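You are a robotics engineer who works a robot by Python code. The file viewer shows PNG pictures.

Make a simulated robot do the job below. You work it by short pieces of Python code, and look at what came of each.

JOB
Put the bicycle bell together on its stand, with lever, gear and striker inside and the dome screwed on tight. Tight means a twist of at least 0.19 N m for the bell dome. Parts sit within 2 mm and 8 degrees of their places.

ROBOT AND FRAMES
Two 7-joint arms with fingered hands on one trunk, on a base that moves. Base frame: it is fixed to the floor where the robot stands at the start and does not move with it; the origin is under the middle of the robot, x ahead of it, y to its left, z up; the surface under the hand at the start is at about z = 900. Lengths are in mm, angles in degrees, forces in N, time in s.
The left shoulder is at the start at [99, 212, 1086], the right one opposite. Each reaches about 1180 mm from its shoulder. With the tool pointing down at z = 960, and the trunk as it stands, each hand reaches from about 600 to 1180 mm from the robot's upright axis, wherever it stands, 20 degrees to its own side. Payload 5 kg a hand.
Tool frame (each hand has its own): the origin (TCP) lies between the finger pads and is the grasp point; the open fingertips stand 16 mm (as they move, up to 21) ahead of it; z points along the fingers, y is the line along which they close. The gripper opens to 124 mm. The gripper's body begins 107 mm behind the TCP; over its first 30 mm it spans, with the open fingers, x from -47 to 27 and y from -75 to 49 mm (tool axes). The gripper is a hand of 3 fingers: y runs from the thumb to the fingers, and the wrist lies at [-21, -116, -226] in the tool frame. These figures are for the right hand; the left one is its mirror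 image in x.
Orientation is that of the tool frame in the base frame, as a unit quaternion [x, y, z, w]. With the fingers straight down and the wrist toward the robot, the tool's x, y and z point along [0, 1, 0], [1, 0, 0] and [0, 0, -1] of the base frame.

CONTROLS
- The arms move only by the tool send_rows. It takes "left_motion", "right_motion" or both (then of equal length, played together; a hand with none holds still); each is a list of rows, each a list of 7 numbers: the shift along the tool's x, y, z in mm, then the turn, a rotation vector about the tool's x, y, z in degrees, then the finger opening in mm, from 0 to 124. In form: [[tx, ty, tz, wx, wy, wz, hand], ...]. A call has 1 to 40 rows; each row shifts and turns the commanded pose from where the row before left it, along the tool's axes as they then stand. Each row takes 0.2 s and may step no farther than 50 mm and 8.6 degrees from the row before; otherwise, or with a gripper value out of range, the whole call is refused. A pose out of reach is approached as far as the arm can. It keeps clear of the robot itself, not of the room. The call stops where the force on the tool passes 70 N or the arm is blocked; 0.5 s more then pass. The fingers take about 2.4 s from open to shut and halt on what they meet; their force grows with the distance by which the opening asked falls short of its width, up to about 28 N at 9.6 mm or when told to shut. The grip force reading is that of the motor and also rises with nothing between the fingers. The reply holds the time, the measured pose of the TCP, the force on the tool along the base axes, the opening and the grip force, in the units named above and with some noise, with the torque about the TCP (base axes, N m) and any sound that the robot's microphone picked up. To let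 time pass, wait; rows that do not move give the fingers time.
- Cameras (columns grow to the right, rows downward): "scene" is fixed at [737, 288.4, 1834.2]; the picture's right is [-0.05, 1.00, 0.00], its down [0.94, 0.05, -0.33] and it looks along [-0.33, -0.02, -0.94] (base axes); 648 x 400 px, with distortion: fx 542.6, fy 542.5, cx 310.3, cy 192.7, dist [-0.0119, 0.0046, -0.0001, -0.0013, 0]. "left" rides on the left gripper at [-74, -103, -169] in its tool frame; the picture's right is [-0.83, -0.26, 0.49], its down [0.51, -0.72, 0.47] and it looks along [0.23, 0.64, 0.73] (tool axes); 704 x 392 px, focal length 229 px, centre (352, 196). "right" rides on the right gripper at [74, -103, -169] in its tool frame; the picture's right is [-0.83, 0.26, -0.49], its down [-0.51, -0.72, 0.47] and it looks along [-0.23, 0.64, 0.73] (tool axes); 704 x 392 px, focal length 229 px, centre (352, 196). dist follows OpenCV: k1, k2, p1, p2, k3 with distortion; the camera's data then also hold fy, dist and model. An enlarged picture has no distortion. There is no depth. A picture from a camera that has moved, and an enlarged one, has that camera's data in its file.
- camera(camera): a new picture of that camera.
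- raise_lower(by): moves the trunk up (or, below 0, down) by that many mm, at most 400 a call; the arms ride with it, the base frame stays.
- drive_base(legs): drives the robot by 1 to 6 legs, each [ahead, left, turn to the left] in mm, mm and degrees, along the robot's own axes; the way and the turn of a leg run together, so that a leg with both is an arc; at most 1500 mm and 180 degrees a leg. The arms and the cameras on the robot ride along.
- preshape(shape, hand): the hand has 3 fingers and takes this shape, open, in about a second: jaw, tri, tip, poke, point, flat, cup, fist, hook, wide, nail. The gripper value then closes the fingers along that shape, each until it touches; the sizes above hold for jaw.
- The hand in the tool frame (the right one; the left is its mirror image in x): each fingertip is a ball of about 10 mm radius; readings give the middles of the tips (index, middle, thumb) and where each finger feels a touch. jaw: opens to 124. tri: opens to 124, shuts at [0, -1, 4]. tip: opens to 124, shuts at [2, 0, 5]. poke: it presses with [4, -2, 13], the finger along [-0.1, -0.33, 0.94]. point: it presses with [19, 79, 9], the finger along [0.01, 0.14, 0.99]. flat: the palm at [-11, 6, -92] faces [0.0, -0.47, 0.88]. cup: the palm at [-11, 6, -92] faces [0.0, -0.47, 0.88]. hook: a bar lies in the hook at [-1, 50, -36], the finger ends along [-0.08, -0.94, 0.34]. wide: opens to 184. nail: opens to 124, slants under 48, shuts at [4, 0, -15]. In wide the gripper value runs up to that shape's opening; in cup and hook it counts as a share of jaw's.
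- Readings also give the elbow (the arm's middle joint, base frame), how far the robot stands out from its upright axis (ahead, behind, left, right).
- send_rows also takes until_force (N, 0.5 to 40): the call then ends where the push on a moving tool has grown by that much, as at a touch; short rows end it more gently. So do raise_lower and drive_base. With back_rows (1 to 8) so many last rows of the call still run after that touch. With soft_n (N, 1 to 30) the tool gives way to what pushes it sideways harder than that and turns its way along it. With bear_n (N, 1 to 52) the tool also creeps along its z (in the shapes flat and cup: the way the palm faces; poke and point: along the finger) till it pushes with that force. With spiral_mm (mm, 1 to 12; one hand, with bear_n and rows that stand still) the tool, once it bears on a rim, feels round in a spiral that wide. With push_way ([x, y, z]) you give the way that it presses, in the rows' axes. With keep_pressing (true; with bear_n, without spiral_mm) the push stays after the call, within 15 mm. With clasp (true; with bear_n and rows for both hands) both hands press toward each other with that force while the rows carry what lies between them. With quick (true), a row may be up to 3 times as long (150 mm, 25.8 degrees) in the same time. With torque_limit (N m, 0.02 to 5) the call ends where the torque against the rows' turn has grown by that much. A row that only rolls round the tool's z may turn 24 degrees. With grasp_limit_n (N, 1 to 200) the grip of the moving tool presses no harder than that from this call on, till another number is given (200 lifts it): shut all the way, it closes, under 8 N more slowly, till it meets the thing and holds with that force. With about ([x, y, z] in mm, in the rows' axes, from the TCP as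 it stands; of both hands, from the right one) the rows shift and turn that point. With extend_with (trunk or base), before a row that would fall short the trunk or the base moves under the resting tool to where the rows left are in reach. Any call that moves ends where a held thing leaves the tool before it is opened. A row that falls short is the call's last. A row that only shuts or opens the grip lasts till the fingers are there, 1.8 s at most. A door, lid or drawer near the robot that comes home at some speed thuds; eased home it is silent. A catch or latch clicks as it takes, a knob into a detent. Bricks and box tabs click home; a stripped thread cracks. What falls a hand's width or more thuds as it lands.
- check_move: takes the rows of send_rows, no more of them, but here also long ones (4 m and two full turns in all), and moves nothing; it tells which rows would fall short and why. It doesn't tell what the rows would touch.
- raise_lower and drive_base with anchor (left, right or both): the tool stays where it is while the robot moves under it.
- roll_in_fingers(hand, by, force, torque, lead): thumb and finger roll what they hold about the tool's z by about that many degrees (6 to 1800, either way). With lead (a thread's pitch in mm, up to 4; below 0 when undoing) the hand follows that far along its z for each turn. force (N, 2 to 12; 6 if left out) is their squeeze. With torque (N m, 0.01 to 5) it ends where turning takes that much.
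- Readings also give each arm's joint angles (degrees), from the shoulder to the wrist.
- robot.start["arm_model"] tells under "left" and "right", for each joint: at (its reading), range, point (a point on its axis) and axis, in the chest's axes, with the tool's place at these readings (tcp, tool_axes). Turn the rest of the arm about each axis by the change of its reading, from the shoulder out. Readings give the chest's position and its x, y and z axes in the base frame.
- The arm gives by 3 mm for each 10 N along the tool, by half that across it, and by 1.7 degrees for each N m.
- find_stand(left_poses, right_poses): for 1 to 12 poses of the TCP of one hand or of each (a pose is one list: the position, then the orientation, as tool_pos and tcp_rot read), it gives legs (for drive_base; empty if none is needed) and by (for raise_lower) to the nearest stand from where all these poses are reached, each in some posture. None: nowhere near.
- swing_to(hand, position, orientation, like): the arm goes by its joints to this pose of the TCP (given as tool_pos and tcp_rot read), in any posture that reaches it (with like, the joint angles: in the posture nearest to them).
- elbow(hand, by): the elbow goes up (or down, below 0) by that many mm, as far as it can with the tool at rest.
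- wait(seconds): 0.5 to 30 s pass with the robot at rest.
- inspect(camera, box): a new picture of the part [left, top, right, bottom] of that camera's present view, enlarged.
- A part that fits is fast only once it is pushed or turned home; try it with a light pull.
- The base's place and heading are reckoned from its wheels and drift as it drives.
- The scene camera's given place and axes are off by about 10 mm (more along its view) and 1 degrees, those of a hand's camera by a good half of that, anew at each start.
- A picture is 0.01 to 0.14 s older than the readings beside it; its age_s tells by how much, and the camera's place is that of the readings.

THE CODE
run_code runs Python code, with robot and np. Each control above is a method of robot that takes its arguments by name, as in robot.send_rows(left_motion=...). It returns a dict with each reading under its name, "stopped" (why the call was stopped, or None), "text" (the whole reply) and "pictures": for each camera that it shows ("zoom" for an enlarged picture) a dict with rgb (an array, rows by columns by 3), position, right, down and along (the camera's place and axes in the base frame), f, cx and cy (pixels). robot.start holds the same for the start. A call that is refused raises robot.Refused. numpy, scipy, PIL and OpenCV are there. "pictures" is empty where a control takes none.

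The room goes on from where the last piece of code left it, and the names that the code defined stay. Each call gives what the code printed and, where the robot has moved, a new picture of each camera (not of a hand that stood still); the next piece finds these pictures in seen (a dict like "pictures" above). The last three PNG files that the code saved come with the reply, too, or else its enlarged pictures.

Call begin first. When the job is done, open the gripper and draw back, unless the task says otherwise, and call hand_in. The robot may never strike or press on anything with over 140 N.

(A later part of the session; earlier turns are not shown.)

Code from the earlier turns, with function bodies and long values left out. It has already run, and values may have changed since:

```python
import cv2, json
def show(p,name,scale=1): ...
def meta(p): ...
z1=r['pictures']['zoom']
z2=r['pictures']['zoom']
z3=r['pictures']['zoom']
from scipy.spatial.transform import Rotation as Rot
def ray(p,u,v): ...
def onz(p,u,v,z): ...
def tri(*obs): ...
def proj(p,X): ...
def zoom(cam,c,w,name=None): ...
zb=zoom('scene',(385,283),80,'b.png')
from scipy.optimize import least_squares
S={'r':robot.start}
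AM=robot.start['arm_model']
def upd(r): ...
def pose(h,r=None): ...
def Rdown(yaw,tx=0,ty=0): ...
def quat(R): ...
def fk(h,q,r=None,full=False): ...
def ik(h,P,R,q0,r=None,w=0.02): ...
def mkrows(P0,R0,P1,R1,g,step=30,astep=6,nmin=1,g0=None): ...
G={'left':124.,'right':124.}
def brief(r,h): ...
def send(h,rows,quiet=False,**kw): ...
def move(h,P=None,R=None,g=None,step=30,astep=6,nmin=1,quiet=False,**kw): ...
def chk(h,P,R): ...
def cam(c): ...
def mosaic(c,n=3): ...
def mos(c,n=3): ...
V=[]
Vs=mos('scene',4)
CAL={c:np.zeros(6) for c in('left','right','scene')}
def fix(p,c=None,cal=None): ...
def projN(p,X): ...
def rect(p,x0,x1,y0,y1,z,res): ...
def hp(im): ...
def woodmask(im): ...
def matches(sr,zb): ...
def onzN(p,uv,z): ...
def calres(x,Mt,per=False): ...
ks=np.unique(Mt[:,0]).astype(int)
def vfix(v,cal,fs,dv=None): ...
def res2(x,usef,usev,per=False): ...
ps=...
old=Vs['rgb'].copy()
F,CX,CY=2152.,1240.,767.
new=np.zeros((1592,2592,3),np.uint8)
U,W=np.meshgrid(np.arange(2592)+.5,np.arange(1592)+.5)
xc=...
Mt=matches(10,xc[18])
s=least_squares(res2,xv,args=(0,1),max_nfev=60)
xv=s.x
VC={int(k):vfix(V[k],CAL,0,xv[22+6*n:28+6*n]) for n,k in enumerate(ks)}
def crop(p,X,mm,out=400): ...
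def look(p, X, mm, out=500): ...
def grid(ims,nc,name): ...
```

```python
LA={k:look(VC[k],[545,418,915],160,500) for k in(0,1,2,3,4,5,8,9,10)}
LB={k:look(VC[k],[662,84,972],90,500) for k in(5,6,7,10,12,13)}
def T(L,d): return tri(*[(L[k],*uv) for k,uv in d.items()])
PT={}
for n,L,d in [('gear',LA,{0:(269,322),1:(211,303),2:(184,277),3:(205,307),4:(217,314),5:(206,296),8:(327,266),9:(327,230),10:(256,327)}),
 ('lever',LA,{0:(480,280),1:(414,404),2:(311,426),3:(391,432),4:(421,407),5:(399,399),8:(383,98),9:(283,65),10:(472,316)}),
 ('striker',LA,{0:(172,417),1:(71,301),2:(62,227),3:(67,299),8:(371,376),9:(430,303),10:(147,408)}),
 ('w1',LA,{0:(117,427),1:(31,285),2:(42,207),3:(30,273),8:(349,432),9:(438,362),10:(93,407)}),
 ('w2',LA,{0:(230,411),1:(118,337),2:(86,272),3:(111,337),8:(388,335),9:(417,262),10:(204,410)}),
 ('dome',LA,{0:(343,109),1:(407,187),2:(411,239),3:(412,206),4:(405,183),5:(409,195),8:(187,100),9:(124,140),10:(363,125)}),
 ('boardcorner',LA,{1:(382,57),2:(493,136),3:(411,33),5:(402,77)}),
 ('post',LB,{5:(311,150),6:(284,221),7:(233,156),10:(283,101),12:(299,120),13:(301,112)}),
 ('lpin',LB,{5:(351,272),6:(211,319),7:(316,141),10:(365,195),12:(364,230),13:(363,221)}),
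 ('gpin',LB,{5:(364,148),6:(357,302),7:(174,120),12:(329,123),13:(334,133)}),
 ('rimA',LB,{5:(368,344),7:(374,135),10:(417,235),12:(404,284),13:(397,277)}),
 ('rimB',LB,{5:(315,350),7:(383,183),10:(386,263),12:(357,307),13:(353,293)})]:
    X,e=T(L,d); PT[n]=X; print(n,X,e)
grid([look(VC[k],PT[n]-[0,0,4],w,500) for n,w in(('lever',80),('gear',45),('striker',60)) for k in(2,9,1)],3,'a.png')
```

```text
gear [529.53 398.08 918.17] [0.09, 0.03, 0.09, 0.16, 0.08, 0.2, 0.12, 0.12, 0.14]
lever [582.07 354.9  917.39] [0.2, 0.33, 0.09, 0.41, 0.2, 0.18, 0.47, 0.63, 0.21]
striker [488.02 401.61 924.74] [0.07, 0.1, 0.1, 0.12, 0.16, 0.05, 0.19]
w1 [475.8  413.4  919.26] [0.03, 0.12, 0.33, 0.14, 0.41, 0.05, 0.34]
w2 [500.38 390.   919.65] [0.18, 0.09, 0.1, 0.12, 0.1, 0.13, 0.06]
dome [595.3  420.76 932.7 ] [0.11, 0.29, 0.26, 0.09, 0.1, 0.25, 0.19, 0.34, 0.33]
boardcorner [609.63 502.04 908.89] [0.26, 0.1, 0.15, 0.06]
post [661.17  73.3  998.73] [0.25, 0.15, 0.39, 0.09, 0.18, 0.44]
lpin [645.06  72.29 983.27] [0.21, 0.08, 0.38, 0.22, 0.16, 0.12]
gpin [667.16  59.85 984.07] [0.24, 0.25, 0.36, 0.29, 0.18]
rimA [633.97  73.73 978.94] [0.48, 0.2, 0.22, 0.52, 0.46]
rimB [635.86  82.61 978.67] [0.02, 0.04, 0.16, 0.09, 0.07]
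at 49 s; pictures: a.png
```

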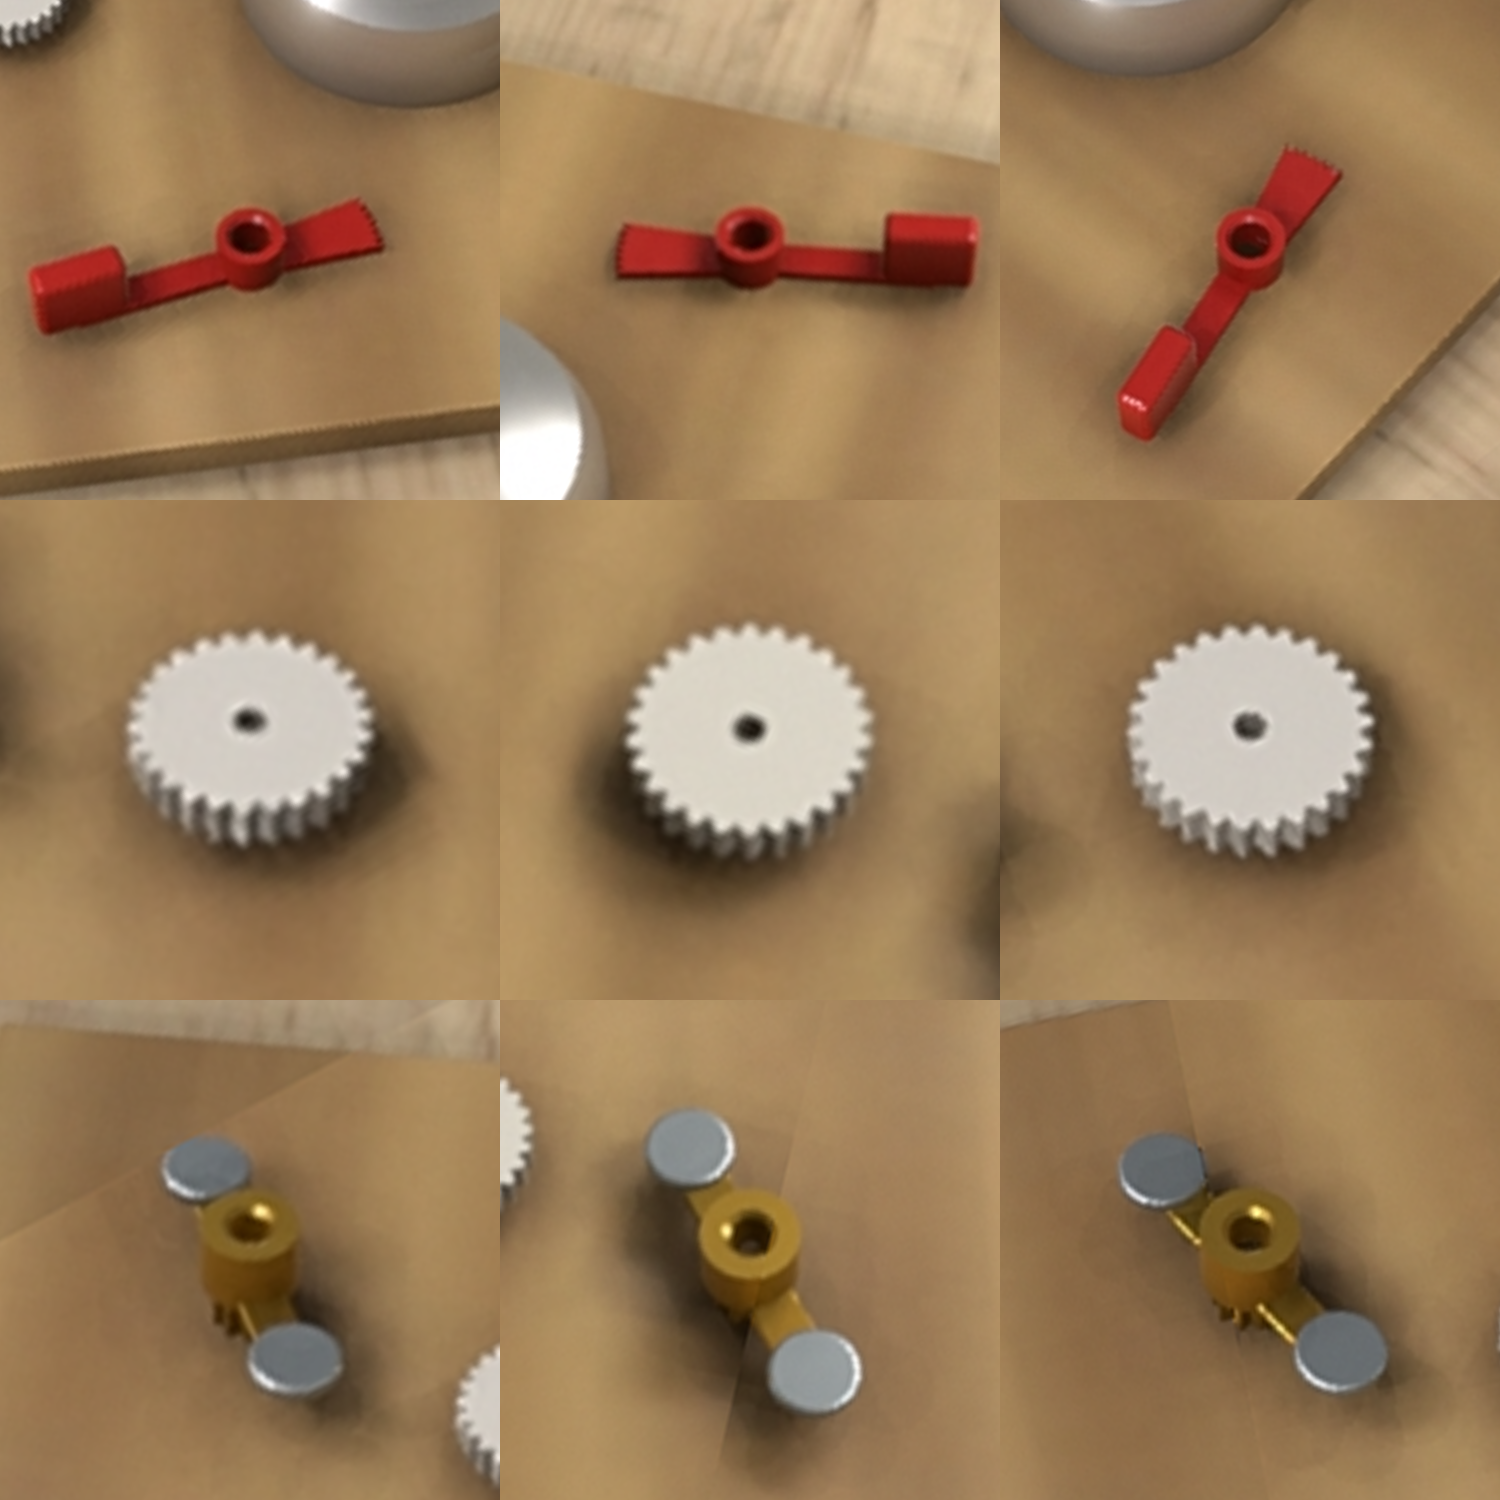

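```python
CAMT={'left':np.array([-74.3,-103.1,-168.8]),'right':np.array([74.3,-103.1,-168.8])}
CAMR={'right':np.array([[-0.8294,0.2638,-0.4924],[-0.5087,-0.7207,0.4708],[-0.2307,0.6411,0.7320]]),'left':np.array([[-0.8294,-0.2638,0.4924],[0.5087,-0.7207,0.4708],[0.2307,0.6411,0.7320]])}
def pix(h,P,R,X):
    d=CAMR[h]@(R.T@(np.array(X)-P)-CAMT[h]); return np.array([352+229*d[0]/d[2],196+229*d[1]/d[2]])
def obs_pose(X,az,el,dist,yawoff=35,tilt=-40,roll=0,h='left'):
    C=np.array(X)+dist*np.array([np.cos(np.radians(az))*np.cos(np.radians(el)),np.sin(np.radians(az))*np.cos(np.radians(el)),np.sin(np.radians(el))])
    R=Rdown(az-180+yawoff,tilt,roll); return C-R@CAMT[h],R
def report(h,P,R,q0=None):
    q,e=ik(h,P,R,np.array(S['r'][h+'_joint angles']) if q0 is None else np.array(q0,float)); _,_,pts=fk(h,q,full=True)
    return q.round(0),round(e,1),'elbow',pts[3].round(0),'wrist',pts[5].round(0)
XS=np.array([656,70,983.])
for az in(90,120,150):
  for tilt in(-25,-40):
    for yo in(45,65):
      P,R=obs_pose(XS,az,14,230,yo,tilt); print(az,tilt,yo,P.round(0),pix('left',P,R,XS).round(0),*report('left',P,R,[10,80,30,120,80,-20,20]))
print(S['r']['left_elbow'],S['r']['chest position'])
```

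```text
90 -25 45 [825. 229. 929.] [638.  -6.] [-66. 147.  77.  84. 129. -18. -45.] 2.4 elbow [ 315.  582. 1198.] wrist [ 696.  387. 1085.]
90 -25 65 [837. 291. 929.] [1110. -211.] [-52. 147.  55.  90. 164.   6. -61.] 13.5 elbow [ 309.  585. 1285.] wrist [ 657.  406. 1077.]
90 -40 45 [841. 213. 976.] [684.  59.] [-64. 147.  72.  84.  22.  14.  66.] 0.1 elbow [ 315.  583. 1213.] wrist [ 691.  393. 1074.]
90 -40 65 [857. 281. 976.] [1267. -157.] [-53. 147.  56.  91. 127.  18. -25.] 0.0 elbow [ 310.  585. 1281.] wrist [ 655.  399. 1074.]
120 -25 45 [723. 292. 929.] [638.  -6.] [-38. 147.  36. 112. 164.  29. -48.] 8.2 elbow [ 281.  582. 1379.] wrist [ 532.  373. 1080.]
120 -25 65 [702. 352. 929.] [1110. -211.] [-56. 133.  63. 117.  12. -51.  96.] 0.0 elbow [ 217.  650. 1254.] wrist [ 501.  356. 1085.]
120 -40 45 [745. 287. 976.] [684.  59.] [-38. 147.  36. 113. 149.  42. -36.] 0.0 elbow [ 282.  583. 1376.] wrist [ 525.  368. 1074.]
120 -40 65 [725. 354. 976.] [1267. -157.] [-60. 132.  66. 118.  -8. -55. 106.] 0.0 elbow [ 207.  655. 1234.] wrist [ 490.  355. 1074.]
150 -25 45 [603. 296. 929.] [638.  -6.] [-54. 137.  57. 133.  11. -76. 110.] 0.0 elbow [ 244.  634. 1271.] wrist [ 404.  265. 1085.]
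150 -25 65 [555. 337. 929.] [1110. -211.] [-51. 141.  53. 136.  20. -96. 125.] 0.0 elbow [ 268.  615. 1292.] wrist [ 379.  240. 1085.]
150 -40 45 [625. 302. 976.] [684.  59.] [-56. 136.  58. 134.  -5. -83. 112.] 0.0 elbow [ 241.  637. 1254.] wrist [ 393.  262. 1074.]
150 -40 65 [574. 350. 976.] [1267. -157.] [ -53.  141.   54.  137.    5. -106.  122.] 0.0 elbow [ 271.  616. 1274.] wrist [ 370.  234. 1074.]
[176.5, 613.6, 1448.5] [52.2, 18.3, 1242.5]
at 49 s; pictures: none, as the robot has not moved
```

```python
def best_ik(h,P,R,n=6,zmin=1080,seed=0):
    lo,hi=np.array(AM[h]['range']).T; mid=(lo+hi)/2; half=(hi-lo)/2; rng=np.random.default_rng(seed); out=[]
    def f(q):
        p,Rr,pts=fk(h,q,full=True); return np.r_[p-P,300*Rot.from_matrix(Rr@R.T).as_rotvec(),1.5*((q-mid)/half)**3,0.1*max(0,zmin-pts[3][2])]
    for i in range(n):
        s=least_squares(f,mid+half*rng.uniform(-.6,.6,7),bounds=(lo,hi),max_nfev=60); out.append((s.cost,s.x))
    out.sort(key=lambda t:t[0]); q=out[0][1]; p,Rr,pts=fk(h,q,full=True)
    return q,np.linalg.norm(p-P),pts
for az in(100,125,150):
  for tilt in(-25,-40):
    for yo in(15,):
      P,R=obs_pose(XS,az,14,230,yo,tilt); q,e,pts=best_ik('left',P,R,4); print(az,tilt,yo,P.round(0),pix('left',P,R,XS).round(0),q.round(0),round(e,1),pts[3].round(0),pts[5].round(0))
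```

```text
100 -25 15 [754. 172. 929.] [435.  97.] [ 95.  32. -74.  86. 115. -44. -52.] 0.0 [ 296.  567. 1080.] [ 689.  362. 1085.]
100 -40 15 [764. 151. 976.] [469. 154.] [100.  34. -82.  86. -33.  34. 104.] 0.0 [ 295.  579. 1109.] [ 684.  372. 1074.]
125 -25 15 [702. 204. 929.] [435.  97.] [ 111.   44. -100.  108.   61.  -17.   22.] 0.0 [ 240.  635. 1186.] [ 562.  349. 1085.]
125 -40 15 [719. 189. 976.] [469. 154.] [ 96.  45. -82. 109.  55. -11.  18.] 0.0 [ 210.  634. 1104.] [ 554.  356. 1074.]
150 -25 15 [641. 211. 929.] [435.  97.] [ 91.  47. -80. 126.  19. -51.  60.] 0.0 [ 187.  637. 1080.] [ 453.  283. 1085.]
150 -40 15 [663. 205. 976.] [469. 154.] [ 90.  48. -82. 127.  -2. -44.  75.] 0.0 [ 178.  641. 1080.] [ 443.  286. 1074.]
at 49 s; pictures: none, as the robot has not moved
```

```python
def full(k): 
    p=dict(VC[k]); s=p['f']/229; p['f']=229; p['cx']/=s; p['cy']/=s; return p
print('can base',onz(full(8),432,78,900),onz(full(10),338,518-392,900),onz(full(12),405,922-784,900))
print('can top',tri((full(8),426,30),(full(10),314,488-392),(full(12),399,881-784)))
print('spout tip',tri((full(8),355,37),(full(10),233,513-392),(full(12),322,863-784)))
print('handle top',tri((full(8),452,22),(full(10),346,470-392),(full(12),432,875-784)))
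sc=fix(robot.start['pictures']['scene'],'scene')
print('bin front corners',onz(sc,425,380,960),onz(sc,536,346,960))
m=rect(VC[7],380,850,-150,650,900,1.0); m2=rect(VC[12],380,1000,-150,650,900,1.0); show(np.vstack([m,m2]),'a.png')
```

```text
can base [872.74 306.19 900.  ] [888.42 299.46 900.  ] [884.67 308.52 900.  ]
can top (array([ 860.13,  300.76, 1012.78]), [3.53, 3.89, 4.01])
spout tip (array([ 865.9 ,  422.65, 1081.26]), [1.45, 1.16, 0.99])
handle top (array([859.99, 244.05, 997.5 ]), [6.12, 9.62, 14.25])
bin front corners [716.24 433.76 960.  ] [658.51 602.64 960.  ]
at 49 s; pictures: a.png
```

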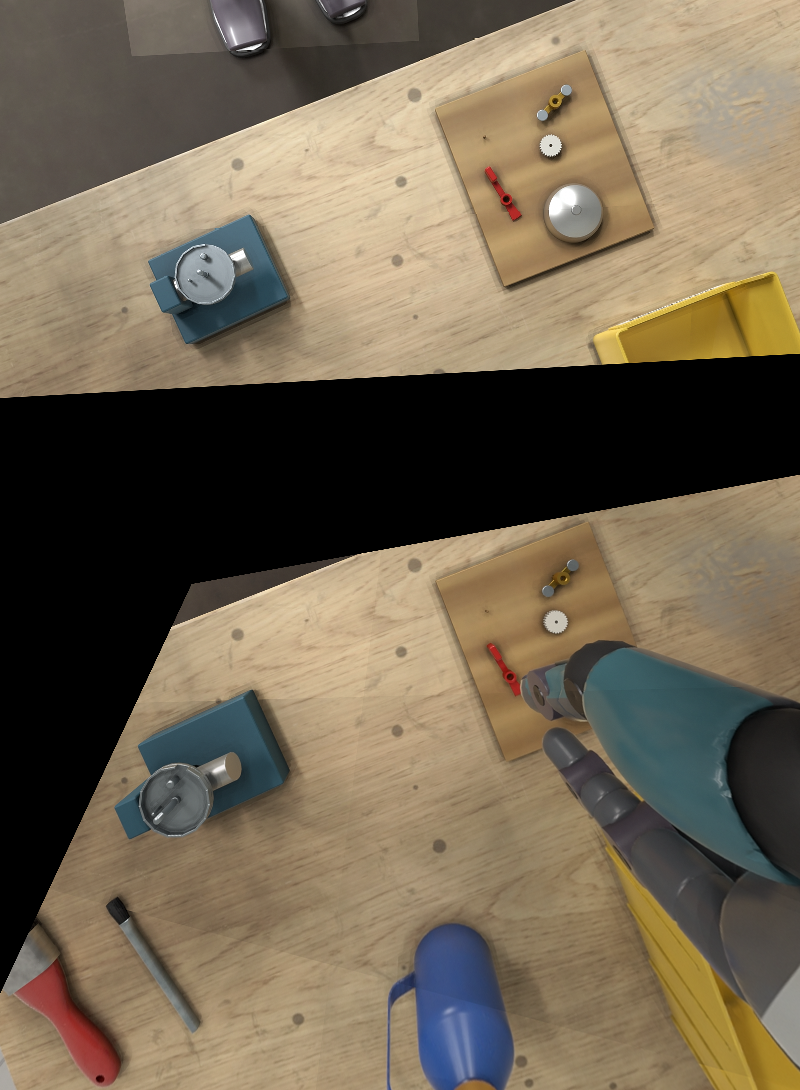

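```python
r=move('left',[500,400,1180],Rdown(-30,-20,0))
Pn,Rn=np.array([520,380,1180.]),Rdown(-35,-35,0)
q,e,pts=best_ik('left',Pn,Rn,5); print(q,e,pts[3])
q,e=ik('left',Pn,Rn,np.array([90,45,-80,115,40,-20,30.])); print(q,e)
try:
    r=upd(robot.swing_to(hand='left',position=Pn.tolist(),orientation=quat(Rn),like=q.tolist())); brief(r,'left'); print(r['left_elbow'])
except robot.Refused as ex: print(ex)
```

```text
t=51.7 left P=[ 499.8  399.4 1181.5] yaw=-30.2 z=[0.298, -0.171, -0.939] F=[-1.3, 0.4, -0.8] T=[-0.01, 0.04, 0.0] w=7.3 gf=0.1 q=[-3.9, 105.4, 42.0, 127.9, 110.3, -32.2, -5.1] stop=None
    ["left joints allow a turn about the tool's z of: [190.0, -170.0]"]
[  9.95 115.22  14.74 128.22  15.09  11.31  87.89] 0.0036721637618100777 [ -53.92  660.53 1425.41]
[ 94.99  79.36 -56.11 128.24 106.36 -30.3  -12.74] 0.02602431912460586
t=57.8 left P=[ 518.9  379.4 1180. ] yaw=-35.0 z=[0.47, -0.329, -0.819] F=[-0.4, 0.0, 0.0] T=[0.0, 0.0, -0.01] w=7.3 gf=0.0 q=[90.0, 78.7, -51.4, 128.2, 105.6, -31.0, -12.8] stop=None
[-46.9, 699.4, 1199.9]
at 58 s; pictures: scene, left
```

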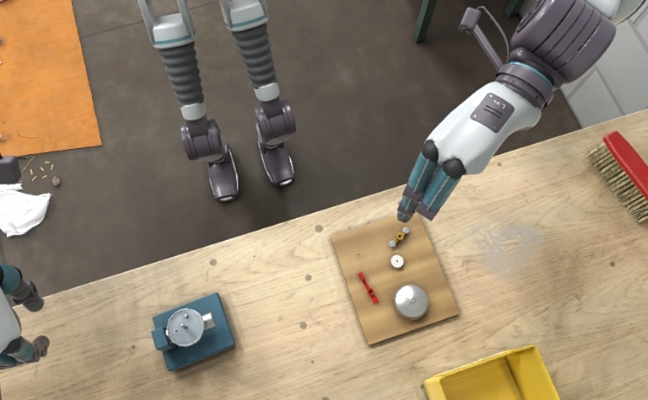

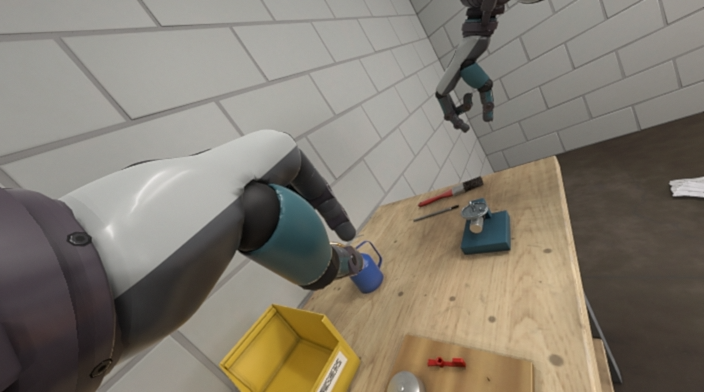

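```python
Po,Ro=obs_pose(XS,140,14,230,15,-40); print(Po, chk('left',Po,Ro))
r=move('left',Po+[0,0,70],Ro); print(r['left_elbow'])
r=move('left',Po,Ro,step=15); print(r['left_elbow'])
r=move('right',[655,60,1040],Rdown(55),g=14); r=upd(robot.wait(seconds=1)); print(r['right_fingertips'],r['right_grip_width'])
LAST={}
def snap(c,X,mm,out=700):
    # enlarged picture round the point X, corrected and turned upright
    if c=='scene': p0=dict(robot.start['pictures']['scene']); W,H=648,400
    else: p0=robot.camera(camera=c)['pictures'][c]; W,H=704,392
    f0=fix(p0,c); uv,z=projN(f0,X); d=np.linalg.norm(np.array(X)-f0['position'])
    h=max(mm/z*f0['f']*(d/z)**0.5*1.15,H/6.); h=min(h,H); w=h*W/H
    u=np.clip(uv[0],w/2,W-w/2); v=np.clip(uv[1],h/2,H-h/2)
    p=robot.inspect(camera=c,box=[float(u-w/2),float(v-h/2),float(u+w/2),float(v+h/2)])['pictures']['zoom']
    p=fix(p,c); q=look(p,X,mm,out); q['src']=p; q['tool']=pose('right'); LAST[c]=q; return q
P,R=pose('right')
a=snap('left',P+[0,0,5],80); b=snap('right',P,60)
r=upd(robot.preshape(shape='nail',hand='right')); r=move('right',g=14,nmin=3); r=upd(robot.wait(seconds=1)); print(r['right_fingertips'],r['right_grip_width'])
c=snap('left',P+[0,0,5],80); d=snap('right',P,60)
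grid([a,b,c,d],2,'a.png')
```

```text
[686.36 201.56 975.61] every row is in reach
left fingertips at the last pose, as now bent (base frame): [[700.0, 193.0, 981.0], [656.0, 231.0, 1016.0], [679.0, 206.0, 962.0]]
t=60.3 left P=[ 689.4  201.7 1047. ] yaw=-24.8 z=[0.581, -0.271, -0.767] F=[0.2, 0.2, -0.4] T=[-0.02, 0.02, -0.03] w=7.3 gf=0.0 q=[77.7, 42.6, -54.5, 122.7, 32.0, -39.4, 35.2] stop=None
    ["left joints allow a turn about the tool's z of: [30.0, -110.0]"]
[178.0, 607.8, 1010.8]
t=61.8 left P=[684.2 201.1 974.3] yaw=-24.8 z=[0.583, -0.274, -0.765] F=[0.3, 0.3, -0.3] T=[0.01, -0.01, 0.04] w=7.3 gf=0.1 q=[71.3, 42.6, -55.5, 120.9, 25.5, -34.0, 35.3] stop=None
    ["left joints allow a turn about the tool's z of: [30.0, -130.0]"]
[149.7, 601.1, 975.4]
t=63.5 right P=[ 654.6   58.7 1039.4] yaw=55.2 z=[-0.003, -0.001, -1.0] F=[-1.0, 1.0, -0.2] T=[0.01, 0.02, 0.02] w=11.7 gf=0.0 q=[121.0, 63.4, -90.0, 125.7, 74.7, -59.2, 31.7] stop=None
    ["right joints allow a turn about the tool's z of: [130.0, -200.0]"]
[[3.5, 17.0, 4.9], [-12.7, -3.8, -56.6], [-0.2, -18.3, 4.3]] 11.7
t=68.5 right P=[ 654.6   58.6 1039.4] yaw=55.1 z=[-0.003, -0.001, -1.0] F=[0.2, 0.5, -0.1] T=[0.01, 0.0, 0.01] w=13.9 gf=0.1 q=[121.0, 63.5, -90.0, 125.8, 74.7, -59.1, 31.8] stop=None
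    ['left_mean force: [0.18, 0.07, 0.07]', 'right_mean force: [0.06, 0.19, 0.03]', "right joints allow a turn about the tool's z of: [130.0, -200.0]"]
[[4.6, 17.1, -13.5], [-13.0, -4.5, -55.6], [3.2, -17.9, -17.7]] 13.7
at 70 s; pictures: scene, right, left, a.png
```

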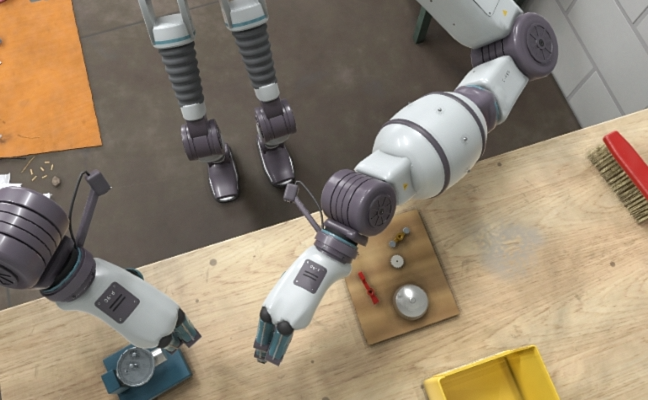

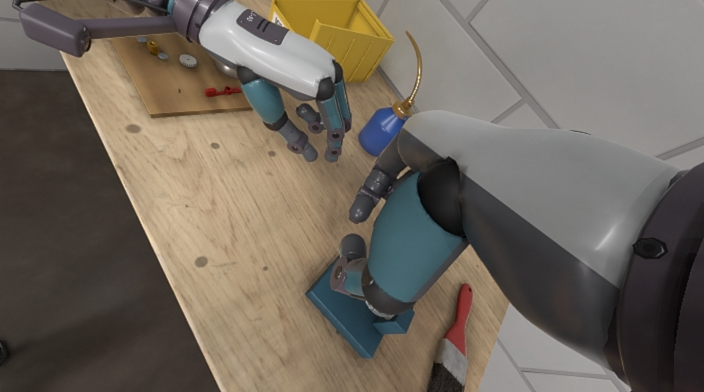

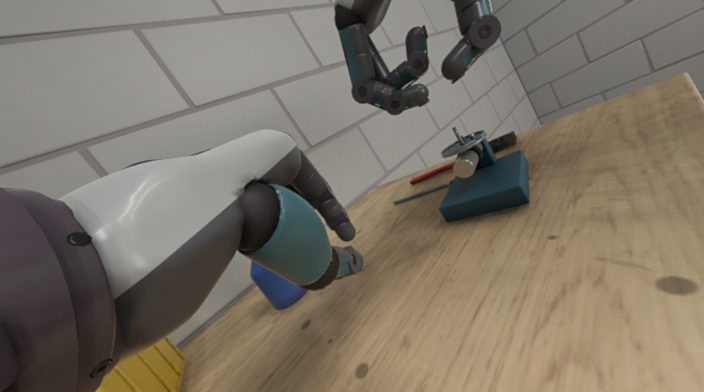

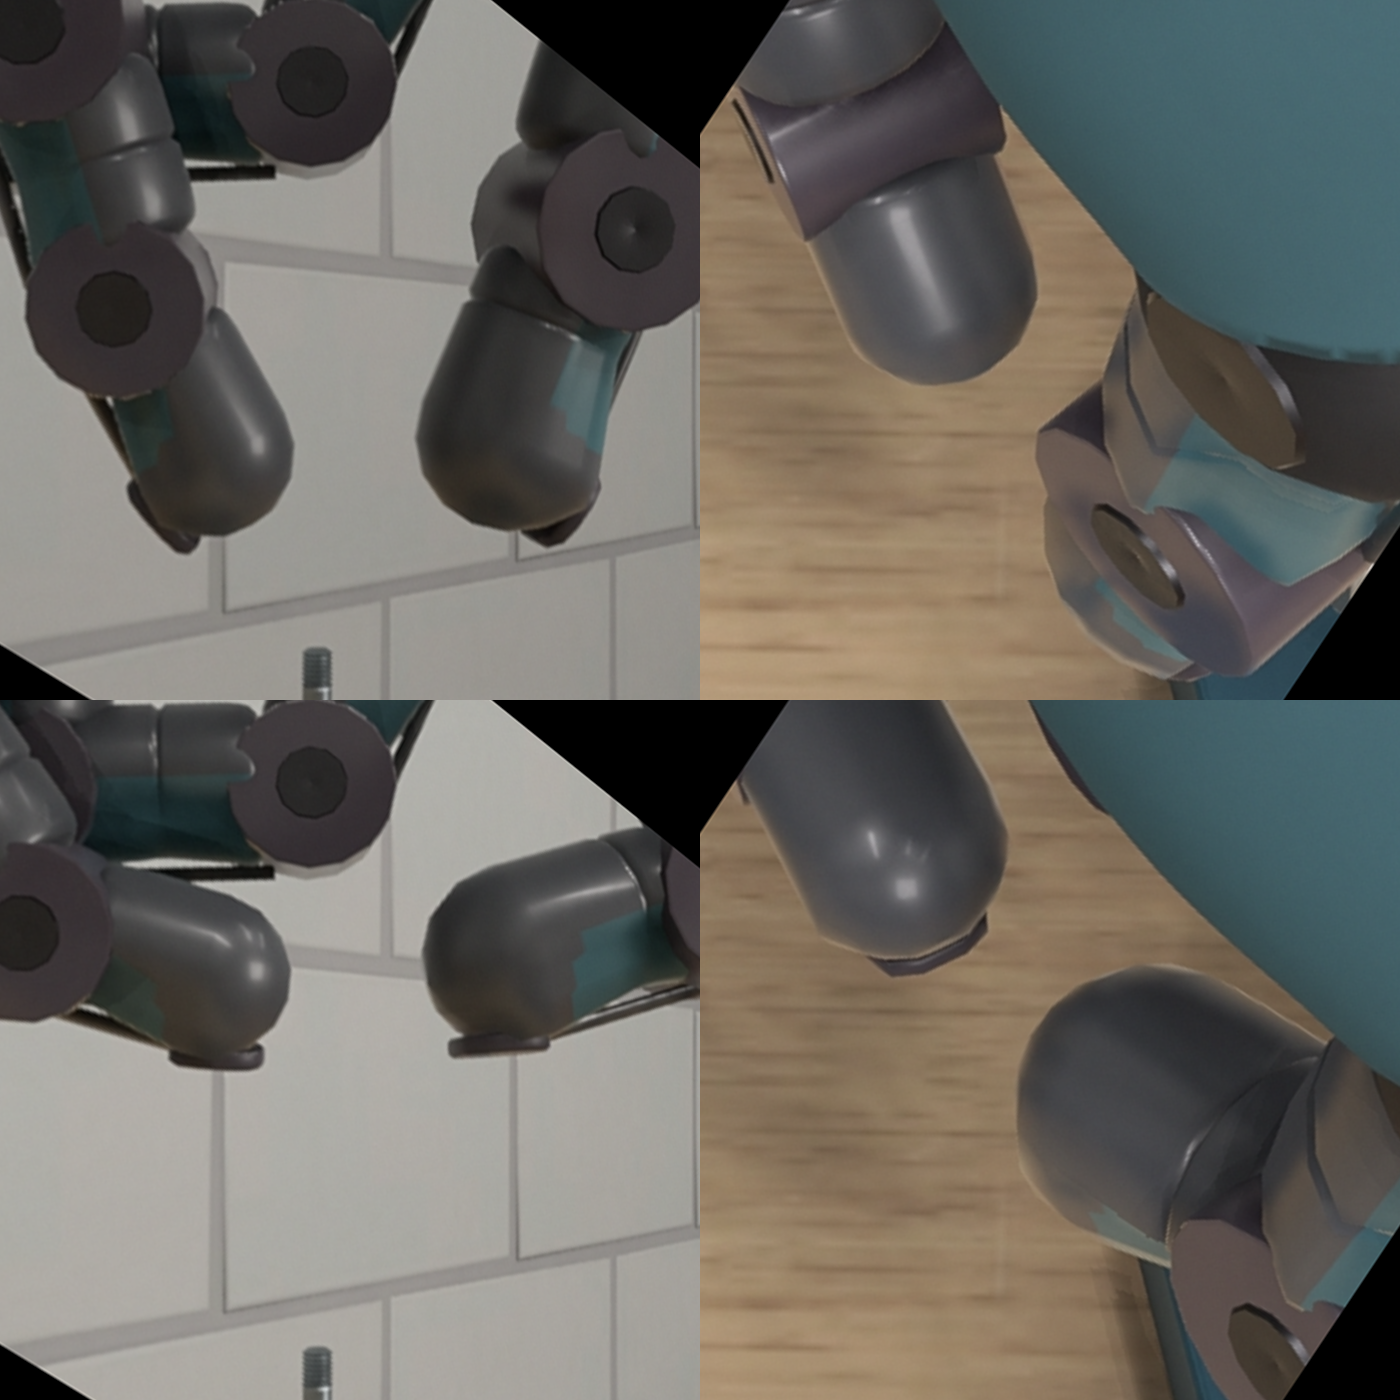

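```python
print(S['r']['text'])
X=onz(fix(seen['scene'],'scene'),135,367,977); print('bell now about',X)
a=snap('scene',X,170); b=snap('left',X,170); c=snap('right',X,200)
d=look(VC[7],[661,73,977],170,700)
grid([a,d,b,c],2,'a.png')
```

```text
t: 69.5
left_tool_pos: [683.9, 201.4, 973.4]
left_tcp_rot: [0.792, 0.506, 0.183, 0.289]
left_wrist_force: [-0.9, -0.7, -0.3]
left_mean force: [0.19, -0.16, -0.07]
left_wrist_torque: [-0.04, 0.01, 0.0]
left_grip_width: 7.3
left_grip_force: 0.0
left_shape: tip
left_fingertips: [[-3.7, 15.0, 4.6], [12.0, -5.1, -56.6], [0.1, -16.3, 3.9]]
left_joint angles: [70.7, 42.5, -55.7, 120.6, 25.2, -33.6, 35.3]
left_elbow: [149.5, 596.2, 976.8]
right_tool_pos: [654.6, 58.6, 1039.4]
right_tcp_rot: [0.3, 0.954, -0.001, -0.001]
right_wrist_force: [-0.1, -0.7, 0.0]
right_mean force: [0.16, -0.08, -0.16]
right_wrist_torque: [0.04, -0.03, -0.02]
right_grip_width: 13.7
right_grip_force: 0.0
right_shape: nail
right_fingertips: [[4.6, 17.1, -13.5], [-13.0, -4.5, -55.6], [3.2, -17.9, -17.7]]
right_joint angles: [121.0, 63.5, -90.0, 125.8, 74.7, -59.1, 31.8]
right_elbow: [510.9, -481.9, 1249.9]
trunk travel left (down, up): [-429.0, 134.0]
robot x, y, heading: [-2.4, -1.1, 19.6]
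stands out: [750.0, 260.0, 605.0, 701.0]
chest position: [50.6, 17.2, 1244.4]
chest axes: [[0.8353, 0.2975, -0.4623], [-0.3355, 0.942, 0.0], [0.4355, 0.1551, 0.8867]]
bell now about [721.8    6.37 977.  ]
at 70 s; pictures: a.png
```

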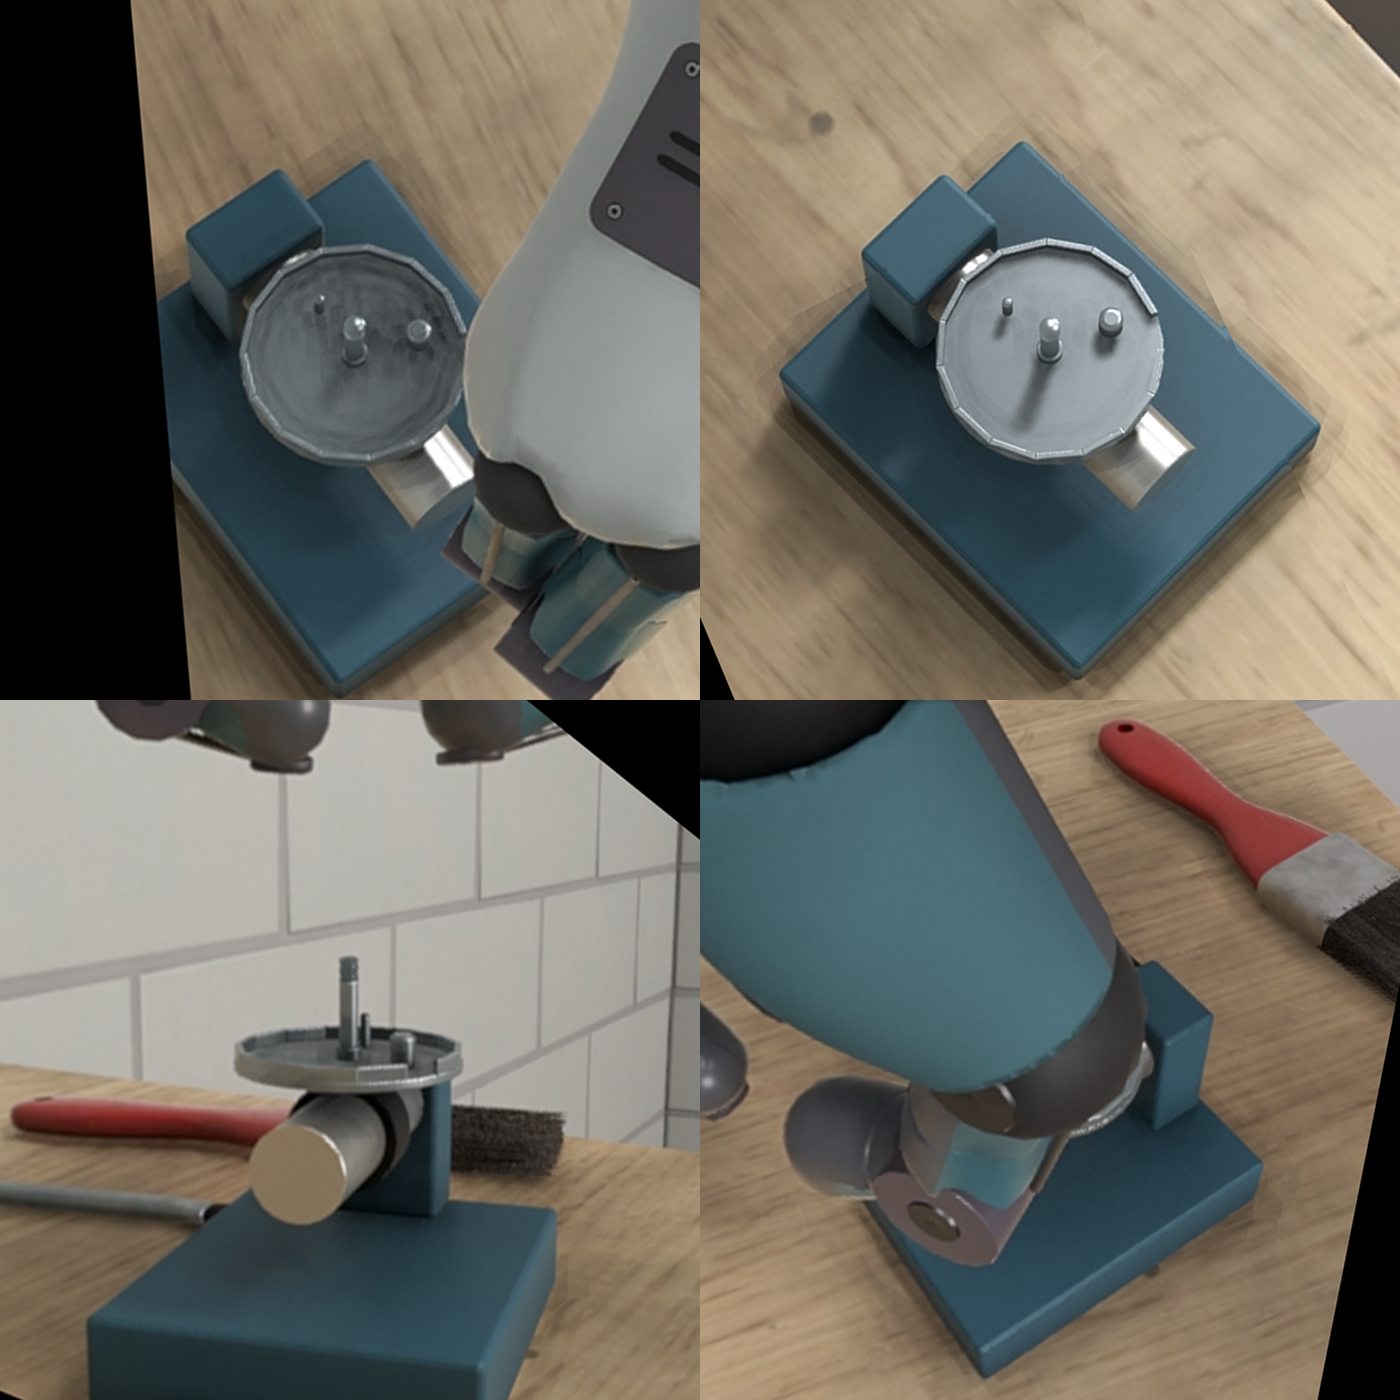

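```python
LL={k:look(VC[k],PT['lever']-[0,0,4],80,500) for k in(2,9,1)}
for n,d in dict(pad={2:(75,266),9:(432,222),1:(153,368)},teeth={2:(374,222),9:(121,250),1:(316,160)},hub={2:(250,235),9:(249,233),1:(250,239)}).items():
    PT['L'+n],e=T(LL,d); print(n,PT['L'+n],e)
dv=PT['Lteeth']-PT['Lpad']; print('lever dir',np.degrees(np.arctan2(dv[1],dv[0])))
r=move('right',[650,-40,1080],Rdown(40))
XS=np.array([722,6,985.])
a=snap('scene',XS,70); b=snap('left',XS,70); c=snap('right',XS,70)
def topv(p,X,mm,out=700):
    im=rect(p,X[0]-mm/2,X[0]+mm/2,X[1]-mm/2,X[1]+mm/2,X[2],mm/out); return im[:out,:out]
d=topv(zb2:=fix(zb,'scene'),np.r_[PT['lever'][:2]-[8,4],912],70)
grid([a,b,c,d],2,'a.png')
```

```text
pad [557.84 339.28 922.88] [0.03, 0.31, 0.34]
teeth [600.01 366.04 911.21] [0.27, 0.28, 0.15]
hub [582.12 354.81 917.49] [0.06, 0.19, 0.18]
lever dir 32.39385548520221
t=71.4 right P=[ 649.7  -40.7 1079.7] yaw=39.9 z=[0.004, 0.0, -1.0] F=[-0.5, -0.2, -0.5] T=[0.02, 0.0, 0.0] w=13.7 gf=0.1 q=[123.1, 75.2, -85.8, 131.8, 74.4, -66.7, 40.1] stop=None
    ["right joints allow a turn about the tool's z of: [140.0, -210.0]"]
at 71 s; pictures: scene, right, a.png
```

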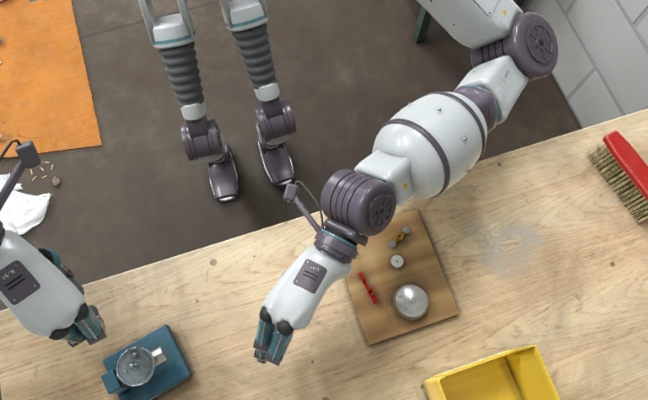

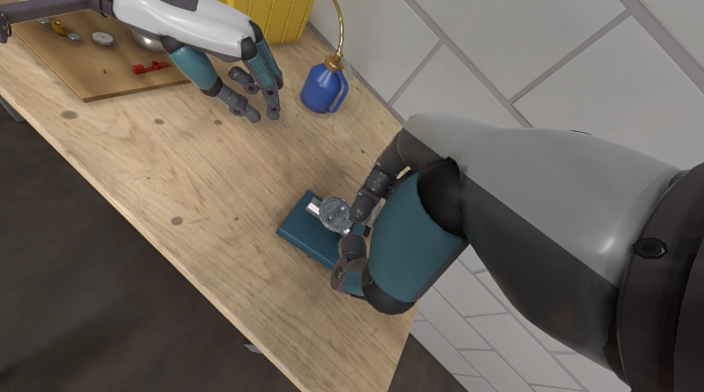

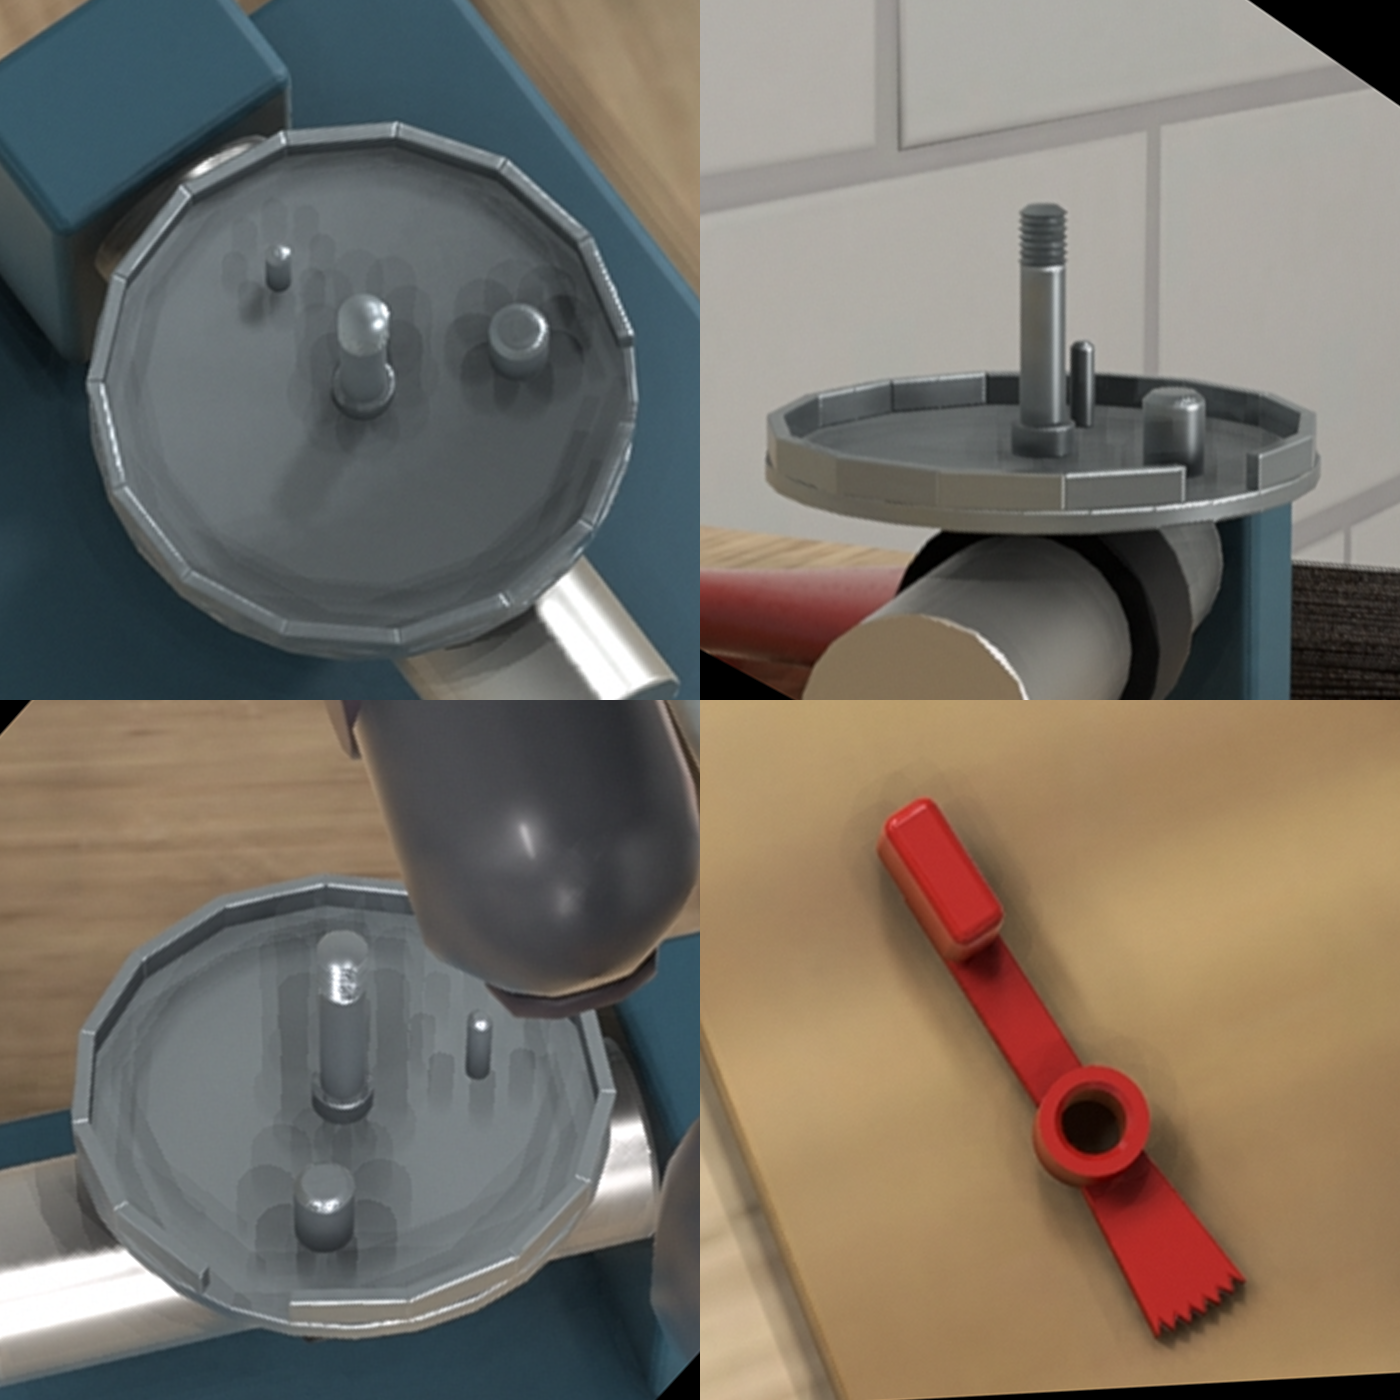

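```python
NS={}
for n,(pa,pb,pc) in dict(post=((362,312),(343,207),(342,245)),lpin=((519,327),(474,393),(324,482)),gpin=((279,251),(383,342),(480,317)),rimA=((630,339),(556,455),(291,604)),rimB=((630,397),(485,467),(205,568))).items():
    NS[n],e=tri((a,*pa),(b,*pb),(c,*pc)); print(n,NS[n],e)
def azi(v): return np.degrees(np.arctan2(v[1],v[0]))
print('lpin->gpin',azi(NS['gpin']-NS['lpin']),np.linalg.norm((NS['gpin']-NS['lpin'])[:2]),'gap',azi(NS['lpin']-(NS['rimA']+NS['rimB'])/2))
P,R=pose('left'); move('left',P+[-30,30,90],R,quiet=True)
Pb,Rb=obs_pose([558,345,918],140,22,280,22,-45); print(Pb,pix('left',Pb,Rb,[558,345,918]))
r=move('left',Pb+[0,0,80],Rb,quiet=True); r=move('left',Pb,Rb,step=15); print(r['left_elbow'],fk('left',r['left_joint angles'],full=True)[2][5])
r=upd(robot.preshape(shape='tip',hand='right')); G['right']=124
print(chk('right',[558,339,1000],Rdown(114.4)))
r=move('right',[600,180,1080],Rdown(80),g=22,quiet=True)
r=move('right',[558,339,990],Rdown(114.4)); print(r['right_fingertips'],r['right_elbow'])
```

```text
post [ 721.63    7.01 1000.12] [0.78, 0.62, 0.92]
lpin [705.79   3.8  983.24] [0.86, 0.61, 1.0]
gpin [729.45  -4.96 984.24] [0.77, 0.58, 0.95]
rimA [694.43   3.7  978.6 ] [0.82, 0.34, 0.92]
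rimB [695.07  11.66 979.26] [1.65, 1.27, 1.29]
lpin->gpin -20.340641316008508 25.227295337247348 gap -19.329351563636013
[564.94 523.13 976.43] [536.51 192.18]
t=78.5 left P=[566.  523.5 973.7] yaw=-18.3 z=[0.673, -0.217, -0.707] F=[-1.0, -0.3, -0.5] T=[-0.01, 0.01, -0.04] w=7.3 gf=0.0 q=[96.2, 81.6, -91.0, 114.7, 64.1, 10.6, 12.8] stop=None
    ["left joints allow a turn about the tool's z of: [0.0, 0.0]"]
[-66.5, 698.3, 1201.6] [ 342.85  619.52 1051.33]
every row is in reach
right fingertips at the last pose, as now bent (base frame): [[529.0, 405.0, 995.0], [572.0, 343.0, 1054.0], [588.0, 275.0, 996.0]]
t=84.6 right P=[557.  338.3 991.2] yaw=114.6 z=[-0.002, 0.002, -1.0] F=[0.6, -0.4, 0.2] T=[0.02, -0.04, 0.02] w=20.8 gf=0.0 q=[111.2, 26.6, -83.6, 101.2, 99.5, -60.1, -24.3] stop=None
    ["right joints allow a turn about the tool's z of: [180.0, -150.0]"]
[[1.7, 19.8, 5.3], [-12.8, -4.2, -57.4], [-0.2, -21.9, 4.8]] [619.4, -196.9, 1183.9]
at 85 s; pictures: scene, right, left
```

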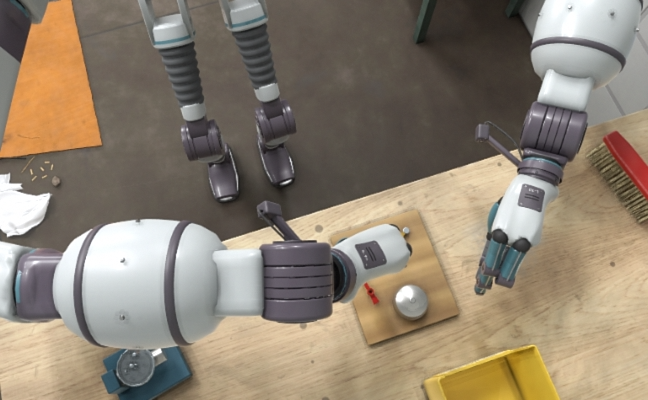

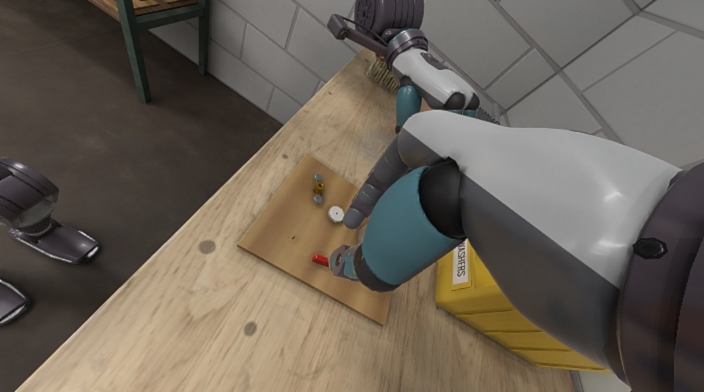

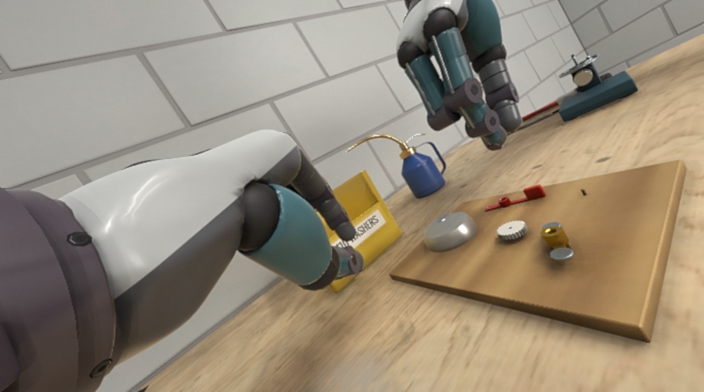

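```python
Rg=Rdown(114.4); mid=np.array([1.5,-0.6,0])
Pg=np.r_[PT['Lpad'][:2],955]-Rg@mid
r=move('right',Pg,Rg,step=10); r=upd(robot.wait(seconds=0.6)); brief(r,'right')
a=snap('left',PT['Lpad']+[5,3,8],80); b=snap('right',PT['Lpad'],60)
c=snap('left',PT['striker']-[0,0,8],50); d=snap('left',PT['gear']-[0,0,5],40)
grid([a,b,c,d],2,'a.png')
```

```text
t=86.2 right P=[559.5 340.8 954.7] yaw=114.6 z=[-0.002, 0.002, -1.0] F=[0.5, -0.6, -0.6] T=[-0.02, 0.02, 0.0] w=20.8 gf=0.1 q=[109.5, 26.5, -85.6, 100.4, 98.0, -57.8, -25.6] stop=None
    ["right joints allow a turn about the tool's z of: [180.0, -160.0]"]
t=86.8 right P=[559.6 340.8 954.8] yaw=114.6 z=[-0.002, 0.002, -1.0] F=[-0.1, 0.6, 0.0] T=[-0.01, -0.04, 0.0] w=20.8 gf=0.0 q=[109.5, 26.5, -85.6, 100.4, 98.0, -57.8, -25.6] stop=None
    ['left_mean force: [0.35, -0.22, -0.13]', 'right_mean force: [0.14, -0.24, 0.06]']
at 87 s; pictures: scene, right, a.png
```

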